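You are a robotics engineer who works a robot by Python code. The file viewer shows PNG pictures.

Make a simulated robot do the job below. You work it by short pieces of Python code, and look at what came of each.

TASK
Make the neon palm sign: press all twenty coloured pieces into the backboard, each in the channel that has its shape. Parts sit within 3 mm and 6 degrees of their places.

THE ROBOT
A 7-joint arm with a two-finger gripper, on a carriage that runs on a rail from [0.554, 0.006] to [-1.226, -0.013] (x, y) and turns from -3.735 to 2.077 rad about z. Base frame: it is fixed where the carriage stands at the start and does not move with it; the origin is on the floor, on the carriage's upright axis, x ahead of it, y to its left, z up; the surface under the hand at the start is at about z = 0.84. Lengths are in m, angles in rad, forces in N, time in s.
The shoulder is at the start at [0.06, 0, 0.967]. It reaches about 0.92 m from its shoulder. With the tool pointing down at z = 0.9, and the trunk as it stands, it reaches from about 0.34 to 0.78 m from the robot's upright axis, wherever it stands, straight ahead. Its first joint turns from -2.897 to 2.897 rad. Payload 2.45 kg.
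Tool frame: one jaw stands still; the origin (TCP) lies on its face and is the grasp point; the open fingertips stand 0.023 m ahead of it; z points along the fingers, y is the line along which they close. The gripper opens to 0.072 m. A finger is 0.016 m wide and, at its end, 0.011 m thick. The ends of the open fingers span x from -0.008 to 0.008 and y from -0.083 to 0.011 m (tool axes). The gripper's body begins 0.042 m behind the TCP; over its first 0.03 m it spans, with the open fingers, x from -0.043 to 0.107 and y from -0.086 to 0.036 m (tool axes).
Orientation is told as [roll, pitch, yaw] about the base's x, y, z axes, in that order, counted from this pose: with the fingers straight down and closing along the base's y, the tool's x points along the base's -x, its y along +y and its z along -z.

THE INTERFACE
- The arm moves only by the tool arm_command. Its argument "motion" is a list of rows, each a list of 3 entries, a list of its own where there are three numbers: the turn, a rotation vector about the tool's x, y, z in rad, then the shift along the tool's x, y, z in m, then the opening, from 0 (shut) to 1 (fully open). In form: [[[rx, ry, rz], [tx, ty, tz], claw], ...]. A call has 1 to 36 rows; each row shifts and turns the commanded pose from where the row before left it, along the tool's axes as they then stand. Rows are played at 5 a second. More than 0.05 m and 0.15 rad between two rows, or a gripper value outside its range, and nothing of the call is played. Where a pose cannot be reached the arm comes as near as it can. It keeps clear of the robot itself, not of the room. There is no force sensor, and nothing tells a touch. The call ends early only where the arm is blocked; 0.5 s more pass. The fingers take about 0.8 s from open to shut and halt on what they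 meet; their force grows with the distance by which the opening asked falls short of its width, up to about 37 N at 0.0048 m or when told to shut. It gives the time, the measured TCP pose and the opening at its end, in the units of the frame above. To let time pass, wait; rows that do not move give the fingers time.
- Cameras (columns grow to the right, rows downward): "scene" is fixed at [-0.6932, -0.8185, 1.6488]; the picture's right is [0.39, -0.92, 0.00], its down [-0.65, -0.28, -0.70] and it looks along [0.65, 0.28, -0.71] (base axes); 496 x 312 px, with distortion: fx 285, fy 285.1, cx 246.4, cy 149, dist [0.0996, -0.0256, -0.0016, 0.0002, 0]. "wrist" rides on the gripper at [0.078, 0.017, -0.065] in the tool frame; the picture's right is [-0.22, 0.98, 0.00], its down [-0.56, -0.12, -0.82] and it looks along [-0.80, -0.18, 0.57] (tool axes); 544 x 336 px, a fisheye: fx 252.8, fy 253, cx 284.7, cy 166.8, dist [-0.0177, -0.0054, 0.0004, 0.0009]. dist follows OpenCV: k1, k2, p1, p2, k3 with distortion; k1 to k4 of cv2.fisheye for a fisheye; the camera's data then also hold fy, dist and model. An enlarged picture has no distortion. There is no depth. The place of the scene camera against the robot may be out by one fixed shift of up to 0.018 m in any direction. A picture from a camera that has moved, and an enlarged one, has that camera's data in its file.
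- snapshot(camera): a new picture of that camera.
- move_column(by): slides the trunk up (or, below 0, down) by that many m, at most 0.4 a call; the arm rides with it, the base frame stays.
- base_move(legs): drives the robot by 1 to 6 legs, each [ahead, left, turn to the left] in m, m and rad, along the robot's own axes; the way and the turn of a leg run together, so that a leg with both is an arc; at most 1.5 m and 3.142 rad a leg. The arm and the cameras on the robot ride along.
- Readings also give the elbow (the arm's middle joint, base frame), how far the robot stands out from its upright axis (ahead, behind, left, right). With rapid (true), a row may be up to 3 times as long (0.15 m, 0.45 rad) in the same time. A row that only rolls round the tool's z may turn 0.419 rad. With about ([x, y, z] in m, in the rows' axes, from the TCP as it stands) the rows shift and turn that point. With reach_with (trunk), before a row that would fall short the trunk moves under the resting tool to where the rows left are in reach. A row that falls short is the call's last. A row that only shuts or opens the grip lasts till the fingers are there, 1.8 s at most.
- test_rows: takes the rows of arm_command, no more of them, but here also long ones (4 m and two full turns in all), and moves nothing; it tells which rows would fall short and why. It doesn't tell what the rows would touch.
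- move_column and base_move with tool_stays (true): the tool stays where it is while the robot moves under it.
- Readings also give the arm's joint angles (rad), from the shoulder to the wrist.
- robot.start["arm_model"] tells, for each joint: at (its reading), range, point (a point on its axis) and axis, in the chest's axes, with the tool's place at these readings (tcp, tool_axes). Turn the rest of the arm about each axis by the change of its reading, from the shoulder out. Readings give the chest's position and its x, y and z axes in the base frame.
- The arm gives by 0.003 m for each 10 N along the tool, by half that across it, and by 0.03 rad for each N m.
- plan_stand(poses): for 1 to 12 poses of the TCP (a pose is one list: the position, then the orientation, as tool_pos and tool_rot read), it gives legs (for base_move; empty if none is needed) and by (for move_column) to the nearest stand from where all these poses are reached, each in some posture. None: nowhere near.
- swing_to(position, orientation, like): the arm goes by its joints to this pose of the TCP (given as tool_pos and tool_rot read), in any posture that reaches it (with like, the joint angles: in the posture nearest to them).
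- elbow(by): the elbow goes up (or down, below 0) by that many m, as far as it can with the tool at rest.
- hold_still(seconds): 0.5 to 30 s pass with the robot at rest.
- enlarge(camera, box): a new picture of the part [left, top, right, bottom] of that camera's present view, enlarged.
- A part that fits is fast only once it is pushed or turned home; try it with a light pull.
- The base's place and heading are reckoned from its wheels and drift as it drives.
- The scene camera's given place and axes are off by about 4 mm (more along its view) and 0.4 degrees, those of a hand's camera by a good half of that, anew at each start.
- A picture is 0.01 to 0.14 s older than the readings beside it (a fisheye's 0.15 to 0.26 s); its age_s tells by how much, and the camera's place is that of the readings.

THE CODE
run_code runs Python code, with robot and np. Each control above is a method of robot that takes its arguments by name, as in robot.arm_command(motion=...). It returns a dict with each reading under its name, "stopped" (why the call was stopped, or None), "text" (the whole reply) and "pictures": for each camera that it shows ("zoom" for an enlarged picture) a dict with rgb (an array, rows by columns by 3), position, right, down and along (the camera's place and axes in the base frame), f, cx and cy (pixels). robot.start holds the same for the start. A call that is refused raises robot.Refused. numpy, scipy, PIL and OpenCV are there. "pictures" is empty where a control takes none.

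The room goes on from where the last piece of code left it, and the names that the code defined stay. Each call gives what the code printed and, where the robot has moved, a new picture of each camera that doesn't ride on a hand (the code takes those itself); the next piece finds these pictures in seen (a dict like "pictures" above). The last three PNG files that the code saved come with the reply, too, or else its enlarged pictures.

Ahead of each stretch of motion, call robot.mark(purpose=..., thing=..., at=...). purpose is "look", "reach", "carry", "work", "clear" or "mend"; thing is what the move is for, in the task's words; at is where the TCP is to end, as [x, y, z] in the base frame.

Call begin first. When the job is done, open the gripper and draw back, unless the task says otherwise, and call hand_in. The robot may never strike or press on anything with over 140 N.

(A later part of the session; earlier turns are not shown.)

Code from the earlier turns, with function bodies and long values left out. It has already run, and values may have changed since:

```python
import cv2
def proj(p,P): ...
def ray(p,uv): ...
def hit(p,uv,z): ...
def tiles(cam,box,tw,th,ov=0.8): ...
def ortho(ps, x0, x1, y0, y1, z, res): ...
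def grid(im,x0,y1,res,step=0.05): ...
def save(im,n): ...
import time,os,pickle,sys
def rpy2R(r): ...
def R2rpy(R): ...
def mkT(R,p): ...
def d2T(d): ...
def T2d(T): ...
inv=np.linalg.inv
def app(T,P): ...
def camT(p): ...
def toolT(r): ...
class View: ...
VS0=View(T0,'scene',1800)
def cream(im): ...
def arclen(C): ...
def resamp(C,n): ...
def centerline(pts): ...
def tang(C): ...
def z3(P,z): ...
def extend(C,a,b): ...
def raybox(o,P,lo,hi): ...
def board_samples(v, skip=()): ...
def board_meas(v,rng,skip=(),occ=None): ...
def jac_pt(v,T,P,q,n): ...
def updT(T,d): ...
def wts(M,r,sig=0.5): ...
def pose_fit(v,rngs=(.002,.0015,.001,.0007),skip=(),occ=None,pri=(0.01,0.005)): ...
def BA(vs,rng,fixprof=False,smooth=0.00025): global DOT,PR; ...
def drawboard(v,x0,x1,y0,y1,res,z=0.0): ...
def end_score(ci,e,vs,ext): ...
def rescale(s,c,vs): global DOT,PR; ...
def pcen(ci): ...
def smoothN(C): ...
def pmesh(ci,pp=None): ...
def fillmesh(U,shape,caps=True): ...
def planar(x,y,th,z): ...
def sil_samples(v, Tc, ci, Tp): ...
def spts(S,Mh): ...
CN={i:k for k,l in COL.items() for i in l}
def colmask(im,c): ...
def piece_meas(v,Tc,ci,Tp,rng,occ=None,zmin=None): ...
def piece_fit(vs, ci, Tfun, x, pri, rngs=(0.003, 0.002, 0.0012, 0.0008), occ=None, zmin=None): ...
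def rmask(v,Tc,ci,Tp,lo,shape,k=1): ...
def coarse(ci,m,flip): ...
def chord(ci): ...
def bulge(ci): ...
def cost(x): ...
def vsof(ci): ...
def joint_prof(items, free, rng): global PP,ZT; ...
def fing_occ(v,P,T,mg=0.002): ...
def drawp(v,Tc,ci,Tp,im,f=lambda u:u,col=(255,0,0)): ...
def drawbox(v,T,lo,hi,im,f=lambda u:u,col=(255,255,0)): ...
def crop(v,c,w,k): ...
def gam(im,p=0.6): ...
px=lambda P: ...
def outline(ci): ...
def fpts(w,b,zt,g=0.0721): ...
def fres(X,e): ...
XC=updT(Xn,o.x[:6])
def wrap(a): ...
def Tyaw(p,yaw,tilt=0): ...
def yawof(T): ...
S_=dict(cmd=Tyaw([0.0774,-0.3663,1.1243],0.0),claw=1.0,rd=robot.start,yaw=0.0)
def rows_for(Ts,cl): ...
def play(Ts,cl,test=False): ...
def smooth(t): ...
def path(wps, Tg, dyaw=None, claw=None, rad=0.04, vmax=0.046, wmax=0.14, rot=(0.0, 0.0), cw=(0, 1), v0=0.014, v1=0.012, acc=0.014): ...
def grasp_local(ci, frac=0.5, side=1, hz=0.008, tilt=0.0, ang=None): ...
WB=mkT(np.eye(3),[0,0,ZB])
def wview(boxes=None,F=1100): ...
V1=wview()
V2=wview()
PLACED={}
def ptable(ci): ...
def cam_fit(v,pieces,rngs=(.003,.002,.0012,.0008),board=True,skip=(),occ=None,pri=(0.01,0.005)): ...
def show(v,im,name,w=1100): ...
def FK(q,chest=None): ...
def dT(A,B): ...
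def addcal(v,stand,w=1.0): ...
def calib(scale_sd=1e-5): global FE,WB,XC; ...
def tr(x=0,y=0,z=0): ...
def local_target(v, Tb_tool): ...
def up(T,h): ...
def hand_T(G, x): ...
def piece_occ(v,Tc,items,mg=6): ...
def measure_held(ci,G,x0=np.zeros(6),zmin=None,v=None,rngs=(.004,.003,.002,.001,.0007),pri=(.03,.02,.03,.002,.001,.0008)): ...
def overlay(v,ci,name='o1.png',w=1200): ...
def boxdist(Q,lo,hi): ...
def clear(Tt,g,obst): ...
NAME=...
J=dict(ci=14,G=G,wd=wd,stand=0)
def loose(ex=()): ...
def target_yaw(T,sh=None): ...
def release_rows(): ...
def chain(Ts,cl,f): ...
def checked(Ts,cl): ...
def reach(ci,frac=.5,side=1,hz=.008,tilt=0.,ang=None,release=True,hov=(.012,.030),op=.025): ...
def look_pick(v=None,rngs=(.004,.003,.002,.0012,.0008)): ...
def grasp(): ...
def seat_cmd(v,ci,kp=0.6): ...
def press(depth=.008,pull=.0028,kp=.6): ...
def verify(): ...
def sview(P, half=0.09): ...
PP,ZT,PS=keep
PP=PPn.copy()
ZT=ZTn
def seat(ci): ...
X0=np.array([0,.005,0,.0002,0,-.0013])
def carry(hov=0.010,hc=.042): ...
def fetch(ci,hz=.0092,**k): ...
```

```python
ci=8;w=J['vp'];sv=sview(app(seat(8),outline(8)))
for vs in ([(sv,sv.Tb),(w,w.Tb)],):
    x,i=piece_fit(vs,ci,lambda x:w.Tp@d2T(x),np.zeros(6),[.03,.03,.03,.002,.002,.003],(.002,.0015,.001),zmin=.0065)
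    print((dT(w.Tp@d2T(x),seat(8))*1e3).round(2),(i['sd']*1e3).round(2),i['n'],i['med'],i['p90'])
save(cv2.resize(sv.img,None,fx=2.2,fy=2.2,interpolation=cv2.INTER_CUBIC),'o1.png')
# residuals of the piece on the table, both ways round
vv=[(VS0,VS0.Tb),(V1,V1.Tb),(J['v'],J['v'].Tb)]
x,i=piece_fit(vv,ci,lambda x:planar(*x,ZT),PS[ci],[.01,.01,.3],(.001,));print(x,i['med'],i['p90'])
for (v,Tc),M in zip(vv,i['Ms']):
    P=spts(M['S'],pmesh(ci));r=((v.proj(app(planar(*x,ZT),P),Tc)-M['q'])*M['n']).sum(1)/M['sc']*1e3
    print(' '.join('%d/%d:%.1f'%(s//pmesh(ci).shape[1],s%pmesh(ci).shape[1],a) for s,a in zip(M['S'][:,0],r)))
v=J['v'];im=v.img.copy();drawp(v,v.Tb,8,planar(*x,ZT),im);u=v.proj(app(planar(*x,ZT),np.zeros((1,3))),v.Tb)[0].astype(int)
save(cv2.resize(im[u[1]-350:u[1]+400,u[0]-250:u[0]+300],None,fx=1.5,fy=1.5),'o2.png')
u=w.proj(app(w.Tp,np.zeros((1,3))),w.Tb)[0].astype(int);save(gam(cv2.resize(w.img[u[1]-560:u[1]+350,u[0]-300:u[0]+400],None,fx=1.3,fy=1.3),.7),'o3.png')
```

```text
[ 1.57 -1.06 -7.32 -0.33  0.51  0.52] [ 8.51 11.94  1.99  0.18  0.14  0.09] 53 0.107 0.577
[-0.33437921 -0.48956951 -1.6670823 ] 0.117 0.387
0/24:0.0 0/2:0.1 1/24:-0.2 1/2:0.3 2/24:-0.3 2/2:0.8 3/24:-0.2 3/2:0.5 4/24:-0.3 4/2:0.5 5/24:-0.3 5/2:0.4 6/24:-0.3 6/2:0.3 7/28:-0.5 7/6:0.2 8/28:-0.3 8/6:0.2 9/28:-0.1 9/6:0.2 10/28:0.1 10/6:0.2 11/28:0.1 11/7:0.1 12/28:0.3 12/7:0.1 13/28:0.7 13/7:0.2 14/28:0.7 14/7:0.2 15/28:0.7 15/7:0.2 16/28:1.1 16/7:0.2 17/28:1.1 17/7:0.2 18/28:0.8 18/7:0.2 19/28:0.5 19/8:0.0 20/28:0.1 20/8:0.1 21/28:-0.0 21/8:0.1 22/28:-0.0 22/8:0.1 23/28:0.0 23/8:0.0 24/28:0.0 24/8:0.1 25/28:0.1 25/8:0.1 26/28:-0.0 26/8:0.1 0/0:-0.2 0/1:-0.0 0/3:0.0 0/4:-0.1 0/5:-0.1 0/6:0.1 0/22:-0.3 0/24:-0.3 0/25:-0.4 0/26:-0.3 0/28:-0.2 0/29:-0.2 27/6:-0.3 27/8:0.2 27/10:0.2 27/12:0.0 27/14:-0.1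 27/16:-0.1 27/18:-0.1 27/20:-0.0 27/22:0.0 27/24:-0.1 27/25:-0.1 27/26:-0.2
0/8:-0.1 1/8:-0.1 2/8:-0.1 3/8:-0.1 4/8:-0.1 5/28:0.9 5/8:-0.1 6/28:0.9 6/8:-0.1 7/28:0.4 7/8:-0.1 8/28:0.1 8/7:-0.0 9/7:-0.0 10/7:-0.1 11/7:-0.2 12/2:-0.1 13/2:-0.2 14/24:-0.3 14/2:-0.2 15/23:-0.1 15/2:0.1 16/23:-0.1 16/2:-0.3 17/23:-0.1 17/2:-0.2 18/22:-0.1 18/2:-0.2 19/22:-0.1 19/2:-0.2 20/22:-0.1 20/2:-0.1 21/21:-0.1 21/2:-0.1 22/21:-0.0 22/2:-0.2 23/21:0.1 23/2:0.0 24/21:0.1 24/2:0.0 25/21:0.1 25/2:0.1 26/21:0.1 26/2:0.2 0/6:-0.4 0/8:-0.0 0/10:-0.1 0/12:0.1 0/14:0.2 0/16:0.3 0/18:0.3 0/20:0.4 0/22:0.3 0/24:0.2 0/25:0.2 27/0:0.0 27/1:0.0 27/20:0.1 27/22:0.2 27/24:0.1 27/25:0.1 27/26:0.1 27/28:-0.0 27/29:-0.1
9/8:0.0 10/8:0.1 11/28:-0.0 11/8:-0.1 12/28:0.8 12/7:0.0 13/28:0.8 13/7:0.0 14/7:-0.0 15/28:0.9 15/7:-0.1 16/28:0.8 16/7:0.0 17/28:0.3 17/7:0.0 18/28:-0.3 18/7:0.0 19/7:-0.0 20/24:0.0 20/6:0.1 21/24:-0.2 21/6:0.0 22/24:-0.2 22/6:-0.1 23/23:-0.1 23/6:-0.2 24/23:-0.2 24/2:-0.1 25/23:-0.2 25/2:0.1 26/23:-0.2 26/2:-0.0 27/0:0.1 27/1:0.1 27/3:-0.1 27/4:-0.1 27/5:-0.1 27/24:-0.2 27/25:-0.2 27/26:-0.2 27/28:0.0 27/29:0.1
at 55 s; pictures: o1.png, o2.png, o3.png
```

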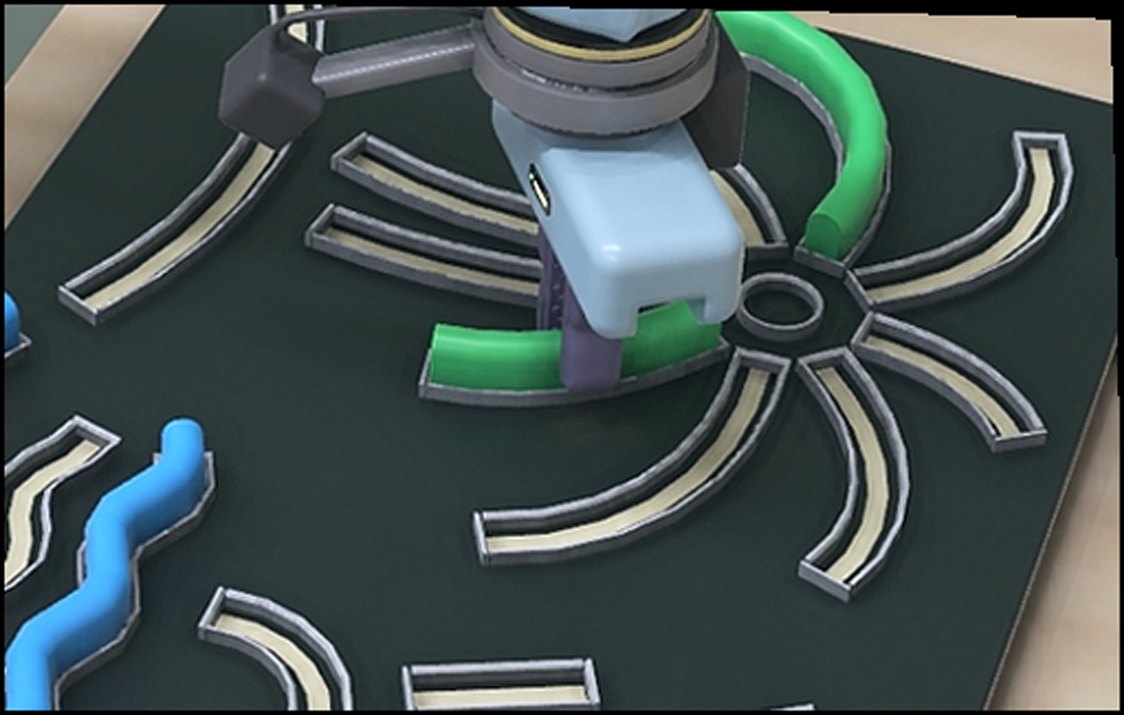

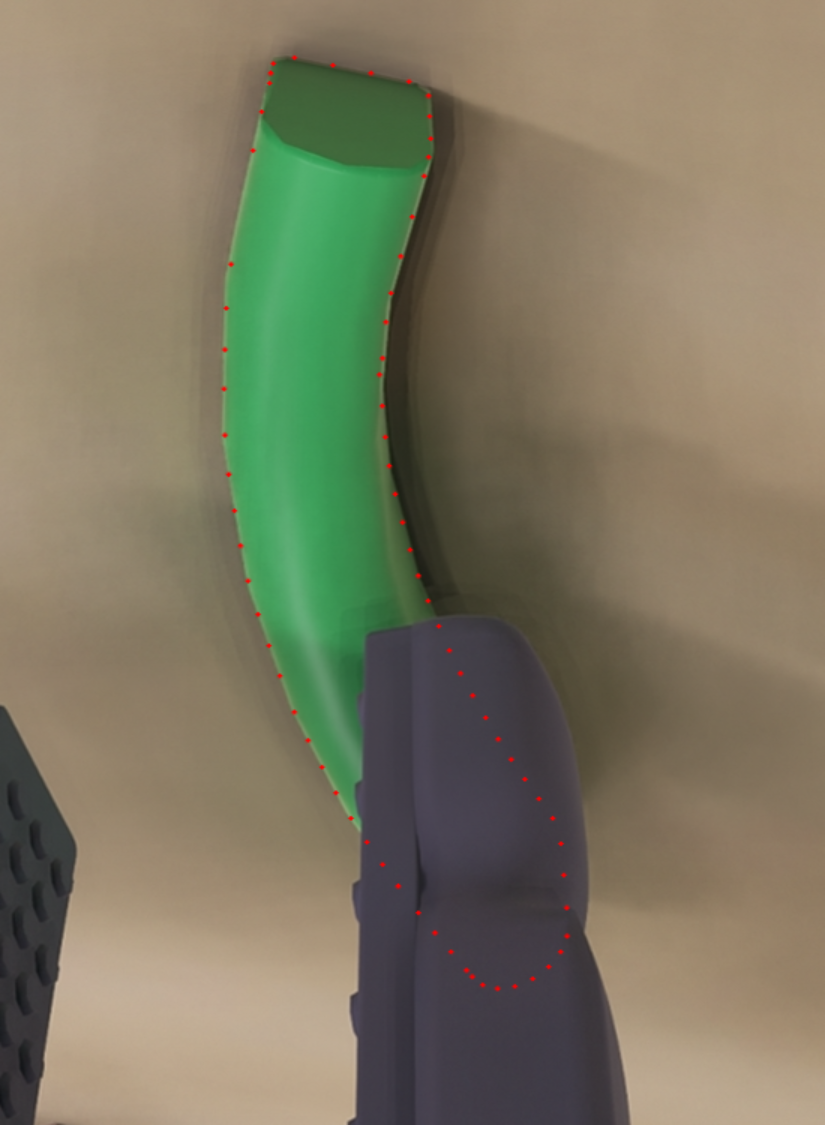

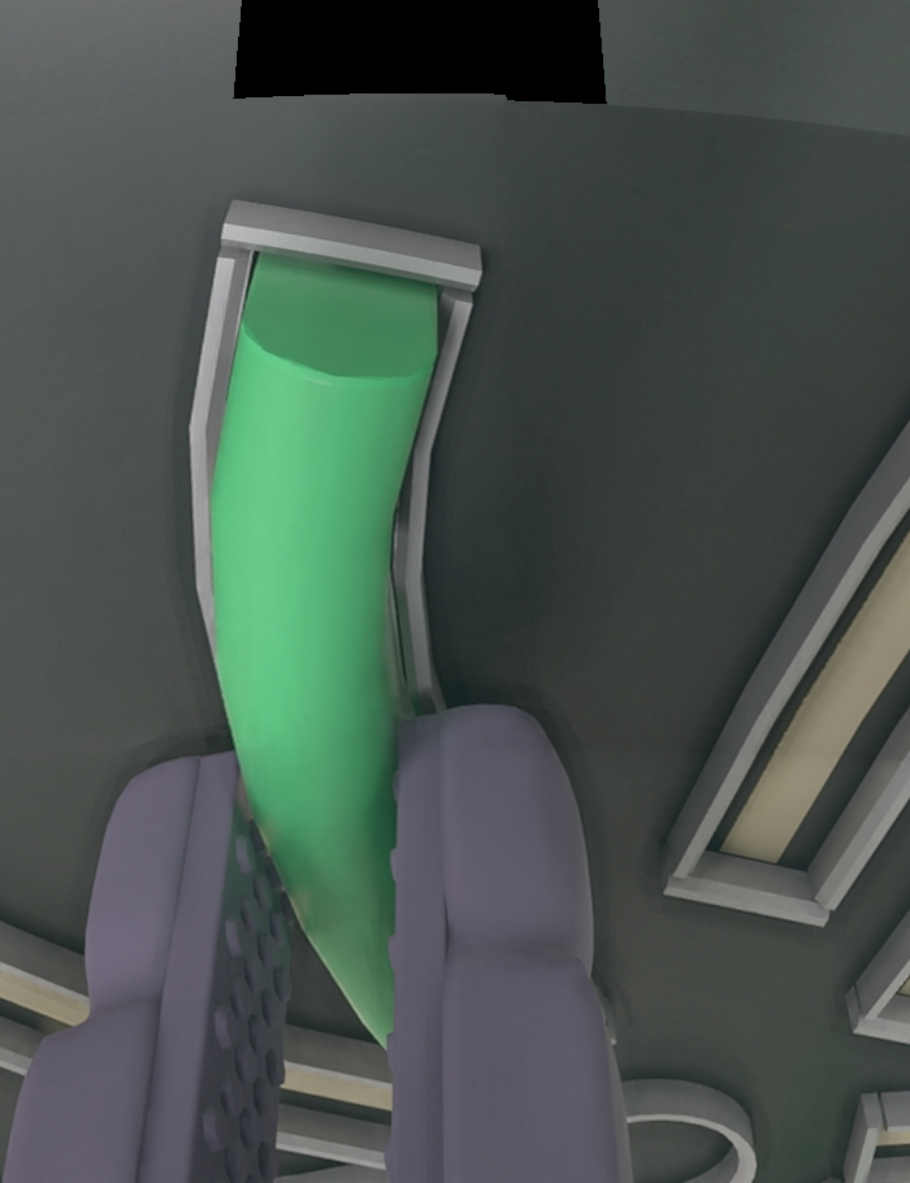

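```python
z0=(w.Tb@inv(XC))[2,3]
r=play([up(J['Tc'],.0044)]*2,[0]*2)
def toolz():
    v=wview();v.cmd=S_['cmd'].copy();v.Tb=J['vp'].Tb.copy();v.occ=J['vp'].occ;cam_fit(v,(),(.002,.001,.0007),skip=tuple(PLACED),occ=v.occ);return v
w2=toolz();print('tool rose by mm',((w2.Tb@inv(XC))[2,3]-z0)*1e3)
x,i=piece_fit([(w2,XC)],8,lambda x:hand_T(J['G'],x),w.x,(.03,.02,.03,.002,.001,.0008),(.001,),zmin=.0065);print((x-w.x)*1e3)
save(cv2.resize(w2.img,None,fx=.3,fy=.3),'o1.png')
```

```text
t 55.7 rows 2 stopped None err mm [ 0.9 -1.6  0.8] mrad [-2.7  1.6 -3.4] grip 0.0111 q [1.267, 0.78, -0.136, 1.424, -0.173, 1.091, -0.789]
tool rose by mm 0.005032520923639594
[ 2.28064922  2.14108512 -0.69849247  0.06093609  0.04354005 -0.1262528 ]
at 56 s; pictures: scene, o1.png
```

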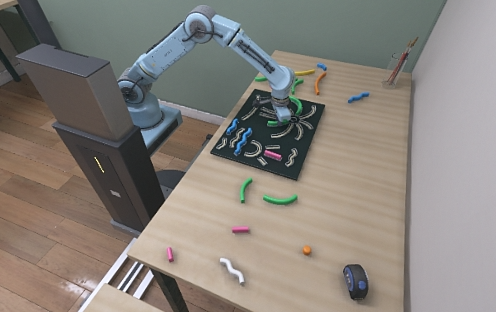

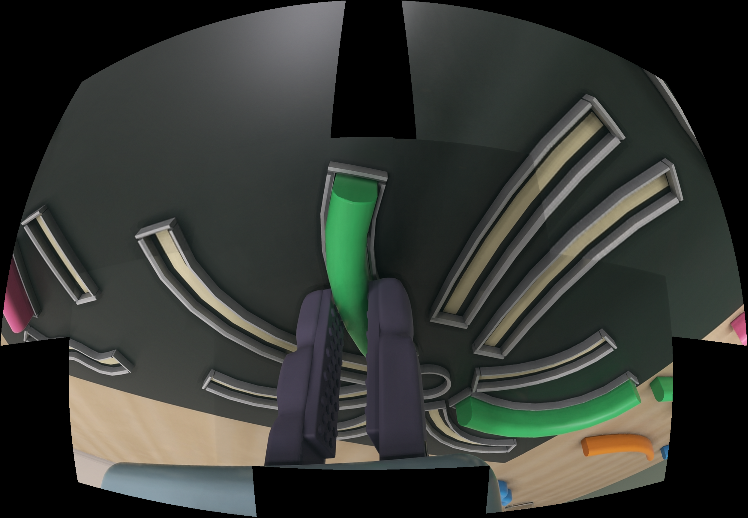

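```python
PLACED[8]=True
def grip_occ(sv,Tt,g):
    Ti=inv(Tt);o=app(Ti,sv.Tb[:3,3][None])[0]
    B=[([-.0095,-.001,-.05],[.0095,.016,.0245]),([-.0095,-g-.016,-.05],[.0095,-g+.001,.0245]),([-.022,-.09,-.08],[.022,.04,-.04]),([-.045,-.045,-.3],[.045,.045,-.068]),([.03,-.008,-.1],[.11,.042,-.043])]
    return lambda P:np.any([raybox(o,app(Ti,P),np.array(a),np.array(b)) for a,b in B],0)
_pm=piece_meas
def piece_meas(v,Tc,ci,Tp,rng,occ=None,zmin=None): return _pm(v,Tc,ci,Tp,rng,getattr(v,'pocc',occ),zmin)
def measure_held(ci,G,x0=np.zeros(6),zmin=None,v=None,rngs=(.006,.004,.003,.002,.001,.0007),pri=(.02,.008,.03,.002,.001,.001)):
    if v is None: v=wview();v.cmd=S_['cmd'].copy();v.Tb=inv(WB)@updT(v.cmd,dT(toolT(v.rd),v.cmd)*.6)@XC
    x,i=piece_fit([(v,XC)],ci,lambda x:hand_T(G,x),x0,pri,(.002,.0012,.0008),zmin=zmin)
    Tp=lambda:v.Tb@inv(XC)@hand_T(G,x)
    for rg in (rngs[:-2],rngs[-2:]):
        v.occ=piece_occ(v,v.Tb,[(ci,Tp())]+[(k,seat(k)) for k in PLACED]);v.skip=tuple(PLACED)
        st=cam_fit(v,(),rg,skip=v.skip,occ=v.occ)
    Tt=v.Tb@inv(XC);sv=v.sv=sview(app(Tp(),np.r_[outline(ci),outline(ci)+[0,0,.02]]));go=grip_occ(sv,Tt,v.rd['grip_width'])
    po=piece_occ(sv,sv.Tb,[(k,seat(k)) for k in PLACED if CN[k]==CN[ci]],3);sv.pocc=lambda P:go(P)|po(P);x1=x
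    try:
        x2,i2=piece_fit([(v,XC),(sv,inv(Tt)@sv.Tb)],ci,lambda x:hand_T(G,x),x0,pri,(.002,.0015,.001,.0008),zmin=zmin);x,i=x2,i2
    except ValueError: print('scene camera does not see the piece')
    v.x=x;v.Tp=Tp()
    print('in hand',(x*1e3).round(1),'mono',(x1*1e3).round(1),'sd',(i['sd']*1e3).round(1),[len(M['q']) for M in i['Ms']],i['med'],'| board',st[:2])
    print('piece vs seat (mrad, mm)',(dT(v.Tp,seat(ci))*1e3).round(1),'tool vis-cmd',(dT(WB@v.Tb@inv(XC),v.cmd)*1e3).round(1))
    return v
items=[(ci,[(VS0,VS0.Tb),(V1,V1.Tb),(V2,V2.Tb)]+([(J['v'],J['v'].Tb)] if ci==8 else [])) for ci in (14,5,10,0,8,15)]
PP[7]=.0006
for _ in range(2): joint_prof(items,[0,1,2,3,7],.0008)
for ci in loose():
    vs=vsof(ci)+([(V1,V1.Tb)] if ci in(15,16) else [])
    PS[ci],i=piece_fit(vs,ci,lambda x:planar(*x,ZT),PS[ci],[.01,.01,.3],(.001,))
X0=np.array([0,.003,0,.0002,0.0003,-.0006])
_=measure_held(8,J['G'],X0,zmin=.0065,v=w2)
fetch(15,side=-1)
```

```text
-13.95 [ 5.91 19.77  5.88 -0.06 10.89 18.46  4.02  0.39] 0.52 [0.08 0.02 0.09 0.15 0.03 0.1 ]
-13.97 [ 5.91 19.81  5.94 -0.04 10.89 18.46  4.02  0.34] 0.54 [0.08 0.02 0.09 0.15 0.03 0.1 ]
in hand [ 3.6 11.6 -2.5 -0.3  0.5  0.8] mono [  3.6  11.7 -15.    0.1   1.2  -0.9] sd [12.5  3.5  2.   0.1  0.1  0.1] [26, 27] 0.118 | board ([584], np.float64(0.061))
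piece vs seat (mrad, mm) [-7.   7.4 -9.8 -0.5  0.4  0.2] tool vis-cmd [-5.4  4.1 -2.6  1.4 -1.9  0.1]
t 57.0 rows 3 stopped None err mm [-0.4 -1.2 -1.7] mrad [-2.7  1.6 -3.4] grip 0.0184 q [1.267, 0.75, -0.143, 1.405, -0.195, 1.148, -0.806]
t 59.5 rows 10 stopped None err mm [0.1 1.6 0.5] mrad [ 1.2 -1.  -3.3] grip 0.025 q [2.035, 0.833, 0.127, 1.267, -0.449, 1.236, -2.377]
cam ([70, 0, 63, 77], np.float64(0.135), array([0.48, 0.98, 0.31, 0.11, 0.09, 0.2 ])) tool vis-cmd [-0.7 -6.8 -7.1  1.8 -0.3  0.1]
piece shift [ 0.3  -0.05 -6.23] 63 64 0.091 0.271
t 61.3 rows 5 stopped None err mm [0.2 0.9 0.2] mrad [-2.6 -0.2  1.8] grip 0.0113 q [2.018, 0.859, 0.126, 1.319, -0.431, 1.134, -2.323]
t 66.8 rows 25 stopped None err mm [-0.7 -0.6 -0.2] mrad [-3.4  0.7  2.4] grip 0.0113 q [1.21, 1.148, -0.6, 0.717, 0.056, 1.653, 0.71]
in hand [ -4.4 -11.9  23.   -1.9  -0.1  -1.8] mono [-8.2 -3.9  9.1 -1.9  0.5 -1.8] sd [6.  2.4 1.4 0.1 0.1 0.1] [37, 60] 0.208 | board ([394], np.float64(0.057))
piece vs seat (mrad, mm) [ -8.9  12.2 -19.6  -0.4  -2.9   9.1] tool vis-cmd [-0.8  2.4  3.4  1.6 -2.3 -2.7]
at 67 s; pictures: scene, o0.png, o1.png
```

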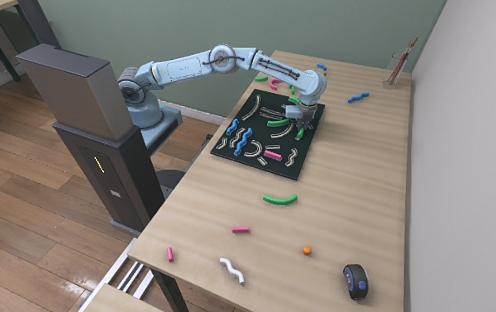

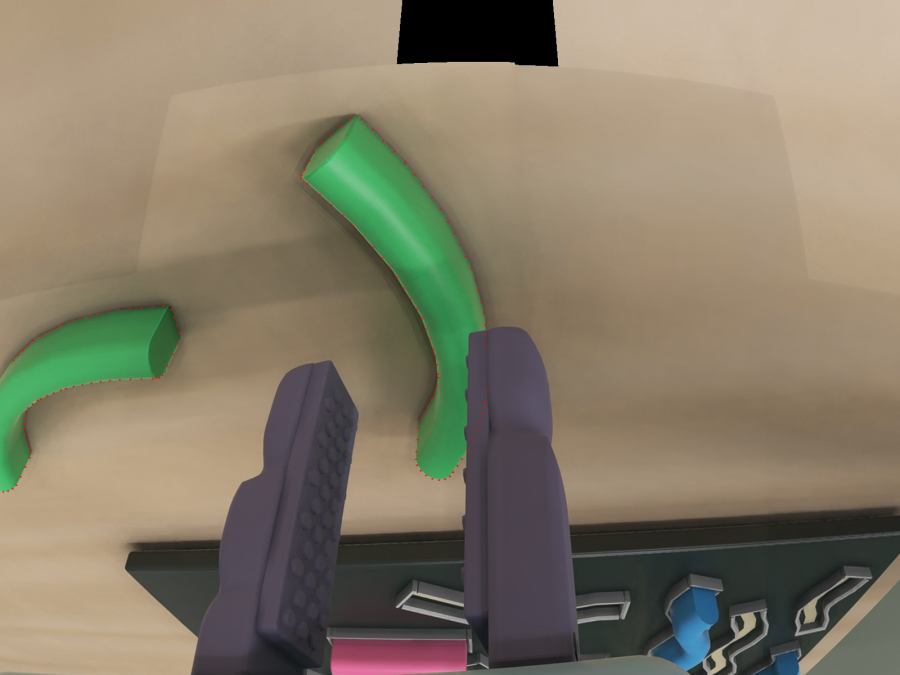

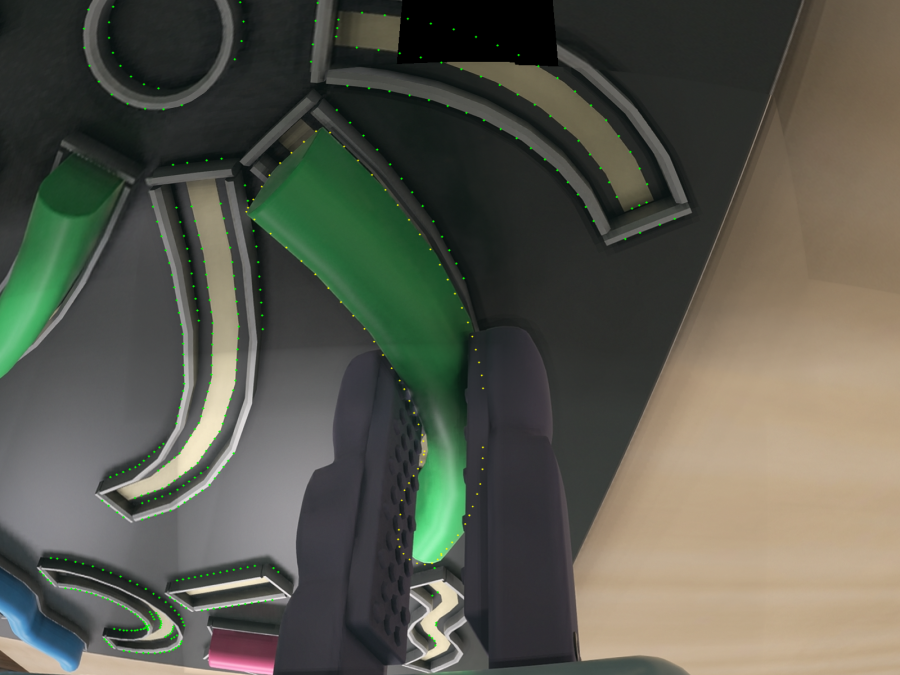

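```python
S_['rd']=robot.hold_still(seconds=0.5);print(S_['rd']['tool_pos'],S_['rd']['tool_rot'])
old=J['vh'];J['vh']=measure_held(15,J['G'],X0);print((dT(J['vh'].Tb,old.Tb)*1e3).round(2))
sv=J['vh'].sv;t=sv.Tb.copy();sv.skip=tuple(PLACED);print(cam_fit(sv,(),(.001,.0007),skip=tuple(PLACED)+(15,),pri=(.0005,.0005)),(T2d(sv.Tb@inv(t))*1e3).round(2));sv.Tb=t
im=cv2.resize(sv.img,None,fx=2,fy=2,interpolation=cv2.INTER_CUBIC);drawp(sv,sv.Tb,15,J['vh'].Tp,im,lambda u:u*2+.5);save(im,'o1.png')
```

```text
[0.186, -0.692, 0.8949] [0.001, -0.002, -2.805]
in hand [-17.8 -10.1  15.4  -2.    0.   -1.4] mono [-8.7 -2.5 10.  -1.8  0.6 -1.9] sd [5.4 2.1 1.3 0.1 0.  0.1] [37, 58] 0.176 | board ([401], np.float64(0.055))
piece vs seat (mrad, mm) [-22.1   5.7 -10.5  -0.1  -2.9   8.9] tool vis-cmd [-2.   2.1  4.9  1.9 -1.9 -2.4]
[-1.19 -0.31  1.47  0.33  0.53  0.32]
([505], np.float64(0.106), array([0.33, 0.28, 0.29, 0.29, 0.36, 0.42])) [-1.57  0.07  1.26  0.05 -0.75 -1.17]
at 67 s; pictures: scene, o1.png
```

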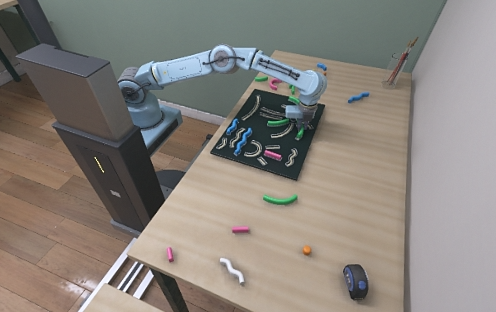

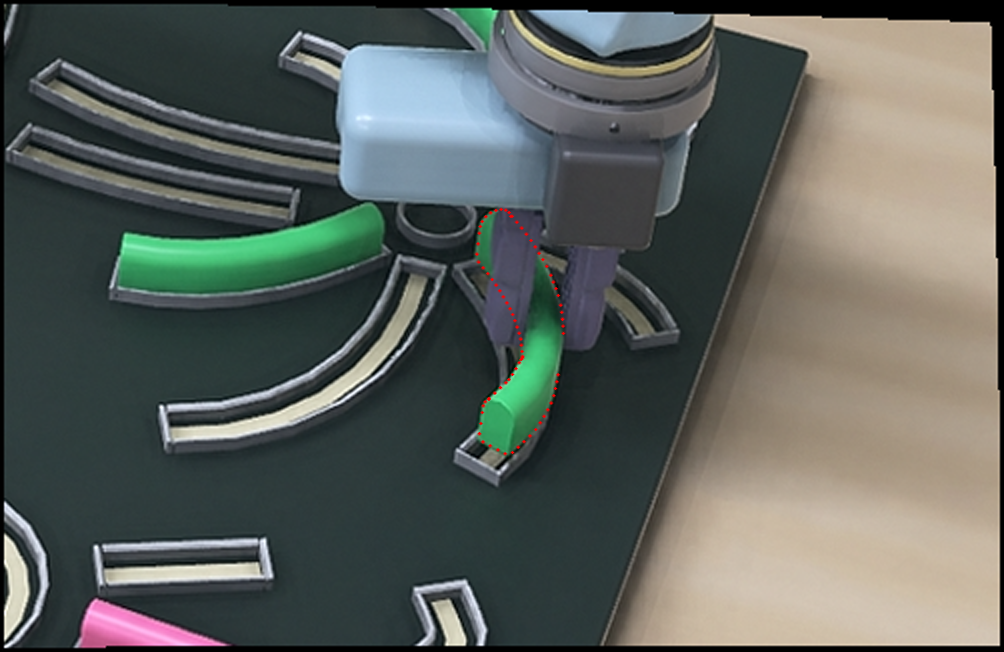

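```python
_path=path
def path(*a,settle=None,**k):
    Ts,cl=_path(*a,**k)
    if k.get('rot') is not None and len(Ts)<36 if settle is None else settle: Ts.append(Ts[-1].copy());cl.append(cl[-1])
    return Ts,cl
_sview=sview
def sview(P):
    sv=_sview(P)
    if np.abs(np.asarray(P)[:,0].mean()-.17)<.26:
        try:
            occ=piece_occ(sv,sv.Tb,[(k,seat(k)) for k in list(PLACED)+[J['ci']]],4);cam_fit(sv,(),(.001,.0007),skip=tuple(PLACED)+(J['ci'],),occ=occ,pri=(.0004,.0004))
        except ValueError: pass
    return sv
J['vh']=measure_held(15,J['G'],X0,v=J['vh']);print(J['vh'].sv.proj(seat(15)[:3,3],J['vh'].sv.Tb)-J['vh'].sv.proj(seat(15)[:3,3],VS0.Tb))
def press(depth=.0075,pull=.003,kp=.6):
    ci,G,v=J['ci'],J['G'],J['vh'];addcal(v,J['stand'])
    d=dT(v.Tp,seat(ci));assert np.abs(d[3:5]).max()<.007 and abs(d[2])<.07 and d[5]>.006,d
    Tc=J['Tc']=seat_cmd(v,ci,kp)
    robot.mark(purpose='work',thing=NAME[ci],at=Tc[:3,3].tolist())
    hs=[min(d[5],.009),.006,.003,0,-depth*.55,-depth,-depth,-.002,pull]
    r=play([up(Tc,h) for h in hs],[0]*len(hs));return verify()
press()
```

```text
in hand [-14.7  -5.1  11.2  -1.9   0.5  -1.8] mono [-8.7 -2.5 10.  -1.8  0.6 -1.9] sd [4.6 1.8 1.1 0.1 0.  0.1] [37, 59] 0.102 | board ([401], np.float64(0.055))
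piece vs seat (mrad, mm) [-17.5   2.   -6.3   0.3  -3.3   9.4] tool vis-cmd [-2.   2.1  4.9  1.9 -1.9 -2.4]
[-1.0695859  0.4368792]
t 69.5 rows 9 stopped None err mm [ 1.5 -0.8 -0.6] mrad [-1.6 -4.3 -2.9] grip 0.0113 q [1.204, 1.14, -0.593, 0.754, 0.07, 1.621, 0.71]
in hand [ 0.1 -1.8 20.5 -1.4  0.6 -2.7] mono [-16.6  -6.5  11.   -1.8   0.5  -1.9] sd [10.8  2.5  1.5  0.1  0.1  0.1] [20, 32] 0.088 | board ([375], np.float64(0.052))
piece vs seat (mrad, mm) [  0.3  -4.2 -14.8   0.8  -0.    3.7] tool vis-cmd [-0.8 -1.6 -0.6  2.  -2.2 -2.6]
held back by mm 0.19 CHECK
at 69 s; pictures: scene, o2.png
```

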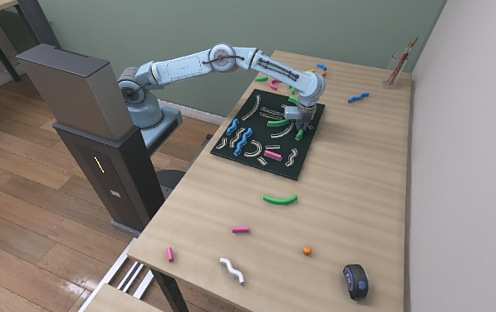

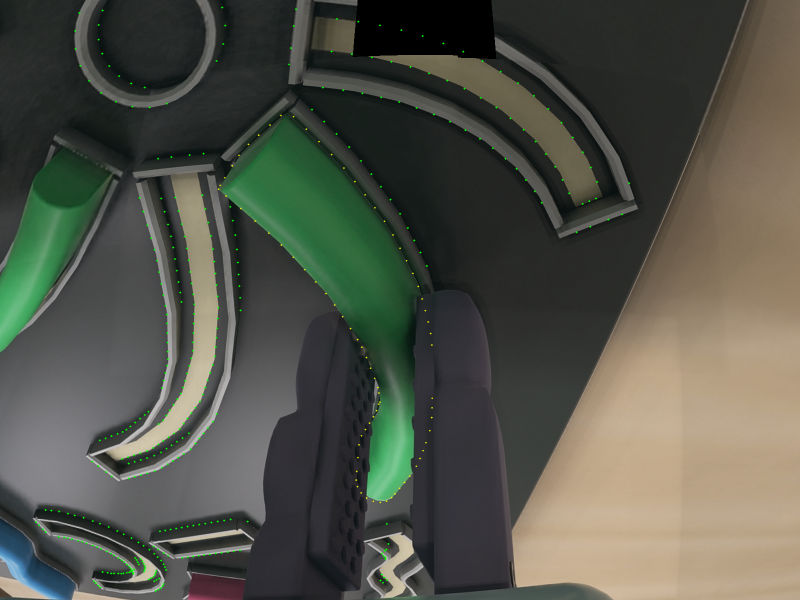

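```python
w=J['vp'];sv=w.sv
u=w.proj(app(w.Tp,np.zeros((1,3))),w.Tb)[0].astype(int);save(gam(cv2.resize(w.img[u[1]-520:u[1]+450,u[0]-380:u[0]+320],None,fx=1.3,fy=1.3),.6),'o3.png')
u=sv.proj(app(w.Tp,np.zeros((1,3))),sv.Tb)[0].astype(int);save(gam(cv2.resize(sv.img[max(u[1]-110,0):u[1]+90,u[0]-90:u[0]+90],None,fx=5,fy=5,interpolation=cv2.INTER_CUBIC),.7),'o1.png')
big=View(tiles('scene',[215,90,335,180],82,52,0.7),'scene',1800);big.Tb=VS0.Tb.copy()
occ=piece_occ(big,big.Tb,[(k,seat(k)) for k in list(PLACED)+[15]],4);print(cam_fit(big,(),(.0015,.001,.0007),skip=tuple(PLACED)+(15,),occ=occ,pri=(.002,.002)))
for p in ([0,-.45,0],[0,-.7,0],[.35,-.45,0],[.35,-.7,0]):
    p=np.array(p,float);print(p,((big.hit(big.proj(p,big.Tb),0,VS0.Tb)-p)*1e3).round(2))
```

```text
([1134], np.float64(0.072), array([0.32, 0.24, 0.14, 0.18, 0.3 , 0.33]))
[ 0.   -0.45  0.  ] [0.29 1.3  0.  ]
[ 0.  -0.7  0. ] [-0.81  1.29 -0.  ]
[ 0.35 -0.45  0.  ] [-0.02  0.09 -0.  ]
[ 0.35 -0.7   0.  ] [-1.26  0.14  0.  ]
at 69 s; pictures: o3.png, o1.png
```

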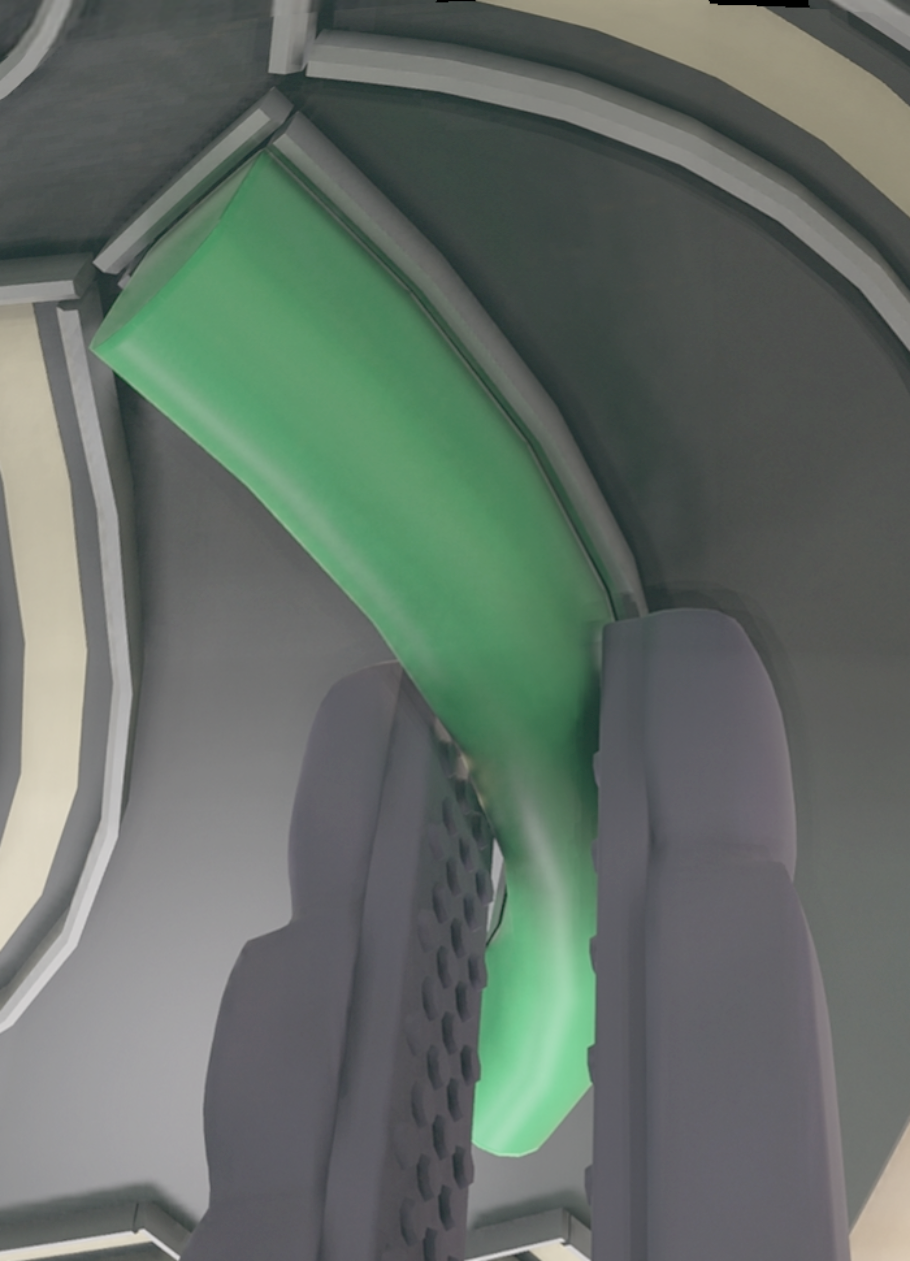

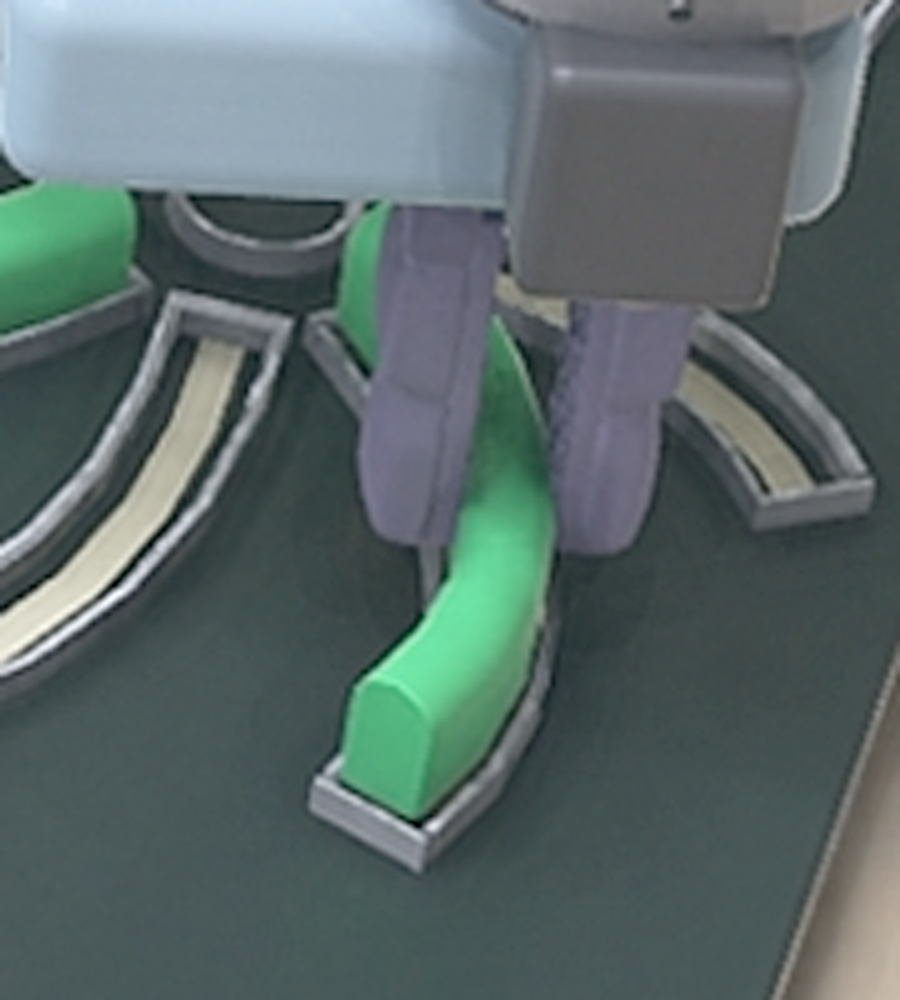

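```python
robot.mark(purpose='mend',thing=NAME[15],at=J['Tc'][:3,3].tolist())
Tc=J['Tc'];VS0b=big.Tb.copy()
r=play([up(Tc,h) for h in (0,-.004,-.008,-.008)],[0]*4)
w=wview();w.cmd=S_['cmd'].copy();w.Tb=seat(15)@inv(hand_T(J['G'],J['vh'].x))@XC
w=measure_held(15,J['G'],J['vh'].x,zmin=.0065,v=w);overlay(w,15,'o2.png',900);print((dT(w.Tb@inv(XC),seat(15)@J['G'])*1e3).round(2),r['chest position'])
```

```text
t 70.5 rows 4 stopped None err mm [-0.5 -0.1  5.9] mrad [-2.6 -4.7 -0.9] grip 0.0113 q [1.206, 1.148, -0.592, 0.754, 0.077, 1.613, 0.714]
in hand [-6.1 -7.3 13.5 -1.8  0.5 -2. ] mono [-14.6  -6.6  11.5  -1.8   0.6  -2. ] sd [10.9  2.4  1.5  0.1  0.1  0.1] [19, 33] 0.069 | board ([350], np.float64(0.054))
piece vs seat (mrad, mm) [-8.2 -2.5 -7.6 -0.1 -0.5 -0.1] tool vis-cmd [-1.6 -3.  -0.4  1.6 -2.6  5.4]
[-0.13 -7.36  5.91  1.28  0.67 -2.03] [-0.0004, 0.0008, 0.9677]
at 71 s; pictures: scene, o2.png
```

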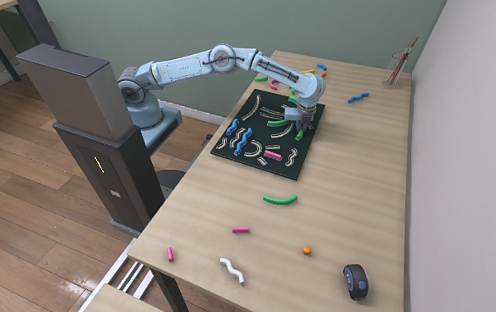

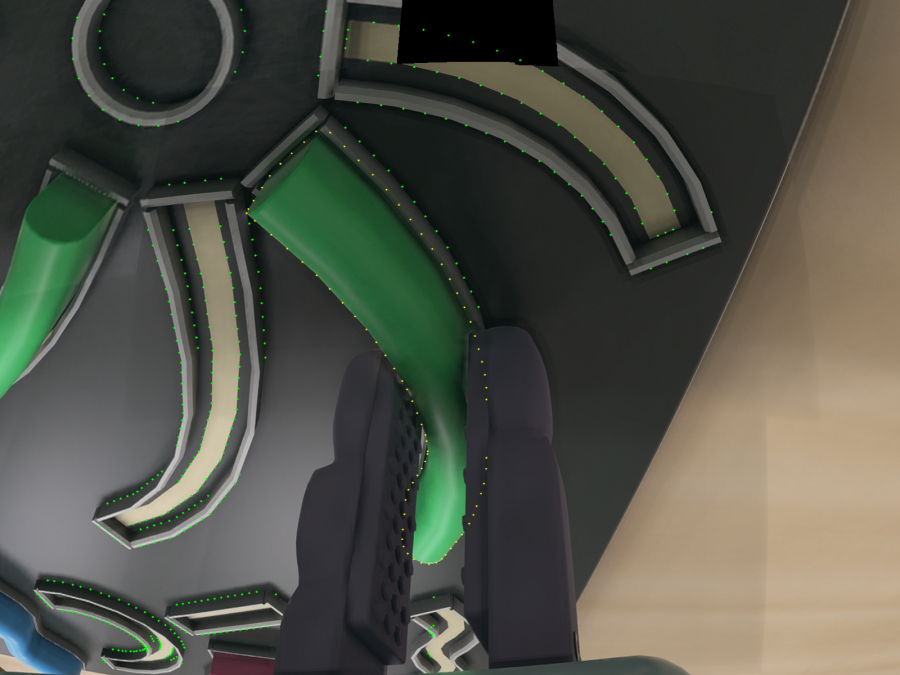

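```python
r=play([up(Tc,h) for h in (-.002,.003)],[0]*2);verify()
```

```text
t 71.2 rows 2 stopped None err mm [-0.8 -1.3 -0.7] mrad [-1.6 -4.3 -2.9] grip 0.0113 q [1.206, 1.143, -0.593, 0.75, 0.068, 1.625, 0.71]
in hand [15.3 -1.  11.2  0.4  0.8 -3.2] mono [-12.7  -6.3  11.7  -1.8   0.6  -2. ] sd [10.8  2.5  2.1  0.2  0.1  0.1] [17, 32] 0.088 | board ([336], np.float64(0.055))
piece vs seat (mrad, mm) [16.6 -0.1 -6.   2.1  0.3  2.5] tool vis-cmd [ 0.9 -1.7 -1.2  1.7 -2.6 -4.5]
held back by mm 2.1 CHECK
at 71 s; pictures: scene, o2.png
```

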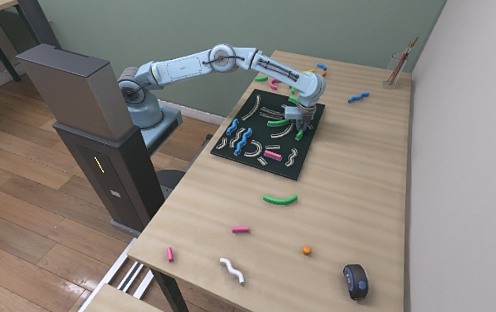

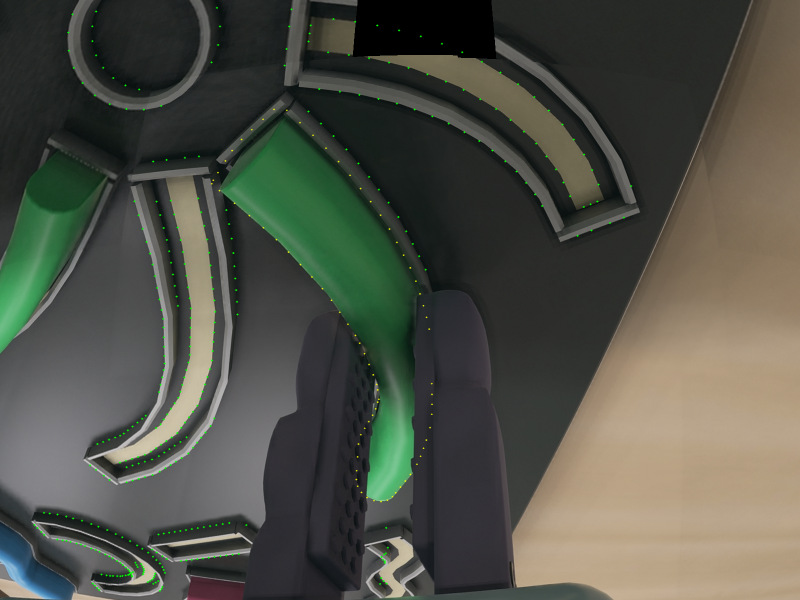

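```python
S_['rd']=robot.hold_still(seconds=0.5);print(S_['rd']['tool_pos'],S_['cmd'][:3,3]);verify()
print((dT(J['vp'].Tb@inv(XC),seat(15)@J['G'])*1e3).round(2))
def board_moved(ref=None):
    big=View(tiles('scene',[215,90,335,180],82,52,0.7),'scene',1800);big.Tb=VS0b.copy()
    occ=piece_occ(big,big.Tb,[(k,seat(k)) for k in list(PLACED)+[J['ci']]],4);st=cam_fit(big,(),(.003,.002,.001,.0007),skip=tuple(PLACED)+(J['ci'],),occ=occ,pri=(.004,.004))
    D=VS0.Tb@inv(big.Tb)
    print(st[:2],[((app(D,np.array(p,float))-p)*1e3).round(1).tolist() for p in ([0,-.45,0],[0,-.7,0],[.35,-.45,0],[.35,-.7,0])]);return big
big=board_moved()
```

```text
[0.1855, -0.6894, 0.8885] [ 0.1863604  -0.68795713  0.88924377]
in hand [ 0.8 -5.7 14.7 -1.8  0.5 -1.9] mono [-13.7  -6.4  12.1  -1.8   0.6  -2. ] sd [10.6  2.4  1.5  0.1  0.1  0.1] [20, 32] 0.08 | board ([385], np.float64(0.054))
piece vs seat (mrad, mm) [ 0.4 -0.3 -9.7 -0.1 -0.4  3.9] tool vis-cmd [-0.  -1.6 -1.4  1.6 -2.6 -1.6]
held back by mm -0.73 CHECK
[ 1.49 -5.99  4.95  1.27  0.61  1.98]
([1138], np.float64(0.071)) [[0.4, 1.4, -0.1], [-0.4, 1.4, -0.5], [0.4, 0.2, -0.3], [-0.4, 0.2, -0.6]]
at 72 s; pictures: scene, o2.png
```

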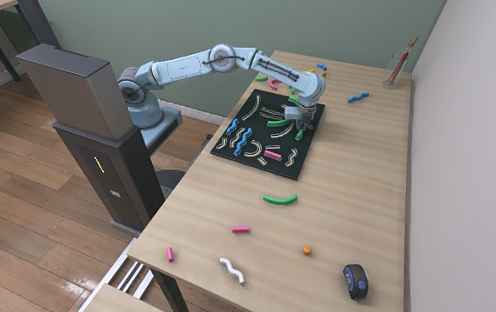

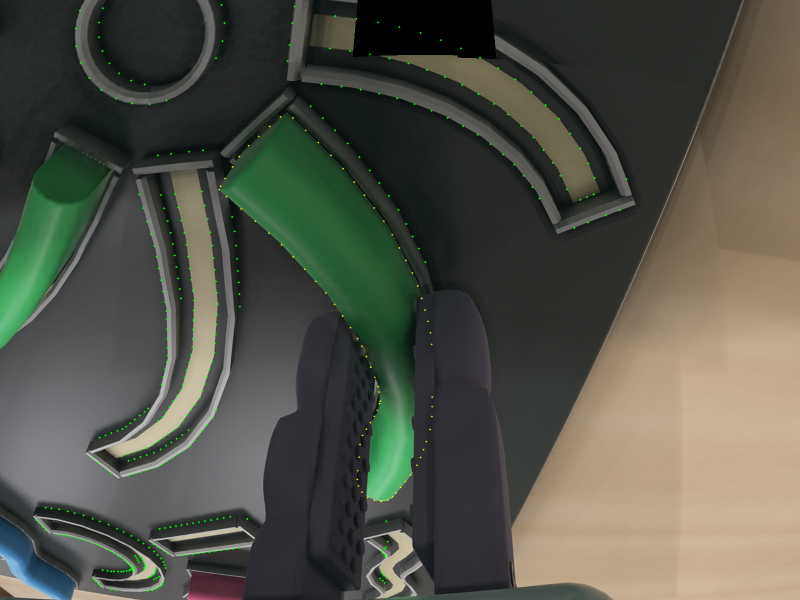

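```python
r=play([up(Tc,h) for h in (0,-.004,-.008,-.008,-.003,.0006,.0006,.0006)],[0]*8);verify()
print((dT(J['vp'].Tb@inv(XC),seat(15)@J['G'])*1e3).round(2))
for nm,a,b,h in (('5',[1.101,0.717,-0.773,1.791,0.347,1.051,0.693],[1.103,0.728,-0.764,1.812,0.374,1.014,0.686],12.6),('0',[0.89,0.578,-0.798,2.053,0.368,0.885,0.829],[0.901,0.597,-0.782,2.061,0.398,0.855,0.815],12.0),('10',[0.967,1.136,-0.593,0.74,0.052,1.639,0.771],[0.96,1.134,-0.592,0.777,0.072,1.597,0.791],12.6),('8',[1.267,0.782,-0.136,1.389,-0.194,1.143,-0.806],[1.267,0.78,-0.136,1.424,-0.173,1.091,-0.789],12.1),('15',[1.21,1.148,-0.6,0.717,0.056,1.653,0.71],[1.204,1.14,-0.593,0.754,0.07,1.621,0.71],9.4),('15now',[1.21,1.148,-0.6,0.717,0.056,1.653,0.71],r['joint angles'],9.4)):
    print(nm,round((FK(a)[2,3]-FK(b)[2,3])*1e3,1),h)
```

```text
t 73.4 rows 8 stopped None err mm [ 0.1 -1.3  0.5] mrad [-1.6 -4.3 -2.9] grip 0.0113 q [1.206, 1.143, -0.592, 0.754, 0.072, 1.618, 0.712]
in hand [-8.9 -3.3 14.3 -1.7  0.7 -2.2] mono [-15.   -6.6  12.2  -1.8   0.6  -2. ] sd [11.1  2.4  1.5  0.1  0.1  0.1] [20, 33] 0.069 | board ([354], np.float64(0.054))
piece vs seat (mrad, mm) [-7.8 -5.9 -9.1  0.1 -0.5  2. ] tool vis-cmd [ 0.1 -1.6 -1.1  1.6 -2.5 -1.3]
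held back by mm -1.03 CHECK
[ 1.65 -6.    5.19  1.23  0.77 -0.12]
5 11.1 12.6
0 10.7 12.0
10 9.1 12.6
8 8.8 12.1
15 5.6 9.4
15now 7.8 9.4
at 73 s; pictures: scene, o2.png
```

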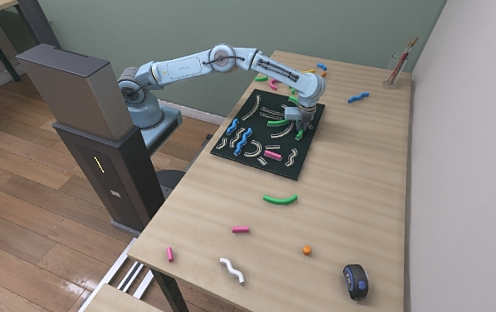

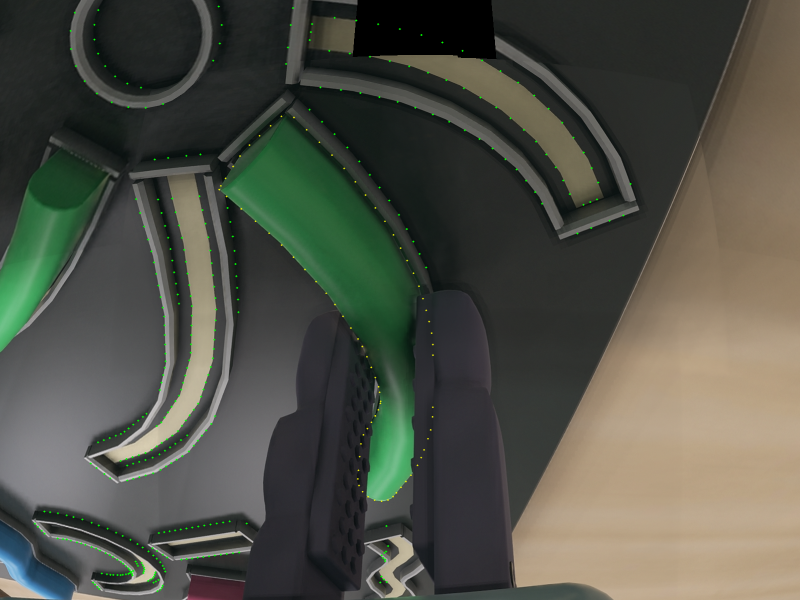

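```python
print('14',(FK([1.482,0.871,-0.314,1.244,-0.07,1.251,-0.539])[2,3]-FK([1.48,0.885,-0.312,1.251,-0.063,1.232,-0.532])[2,3])*1e3)
r=play([up(Tc,h) for h in (-.004,-.009,-.014,-.014,-.014)],[0]*5)
def quick():
    v=wview();v.cmd=S_['cmd'].copy();v.Tb=J['vp'].Tb.copy();v.occ=J['vp'].occ;cam_fit(v,(),(.004,.002,.001,.0007),skip=tuple(PLACED),occ=v.occ)
    x,i=piece_fit([(v,XC)],J['ci'],lambda x:hand_T(J['G'],x),J['vh'].x,(.02,.008,.03,.002,.001,.001),(.002,.0012,.0008),zmin=.0065)
    print('tool vs nominal',(dT(v.Tb@inv(XC),seat(J['ci'])@J['G'])*1e3).round(2),'in hand',(x*1e3).round(1),'vis-cmd z',round(dT(WB@v.Tb@inv(XC),v.cmd)[5]*1e3,2));show(v,v.img,'o1.png',700);return v
v=quick()
```

```text
14 10.902937783290433
t 74.5 rows 5 stopped None err mm [ 0.2  0.1 12.7] mrad [-4.2 -3.1 -1.9] grip 0.0113 q [1.206, 1.148, -0.59, 0.754, 0.077, 1.609, 0.714]
tool vs nominal [-2.59 -7.3   6.77  1.12  0.61 -2.06] in hand [-13.4  -6.3  12.8  -1.8   0.6  -2. ] vis-cmd z 11.33
at 75 s; pictures: scene, o1.png
```

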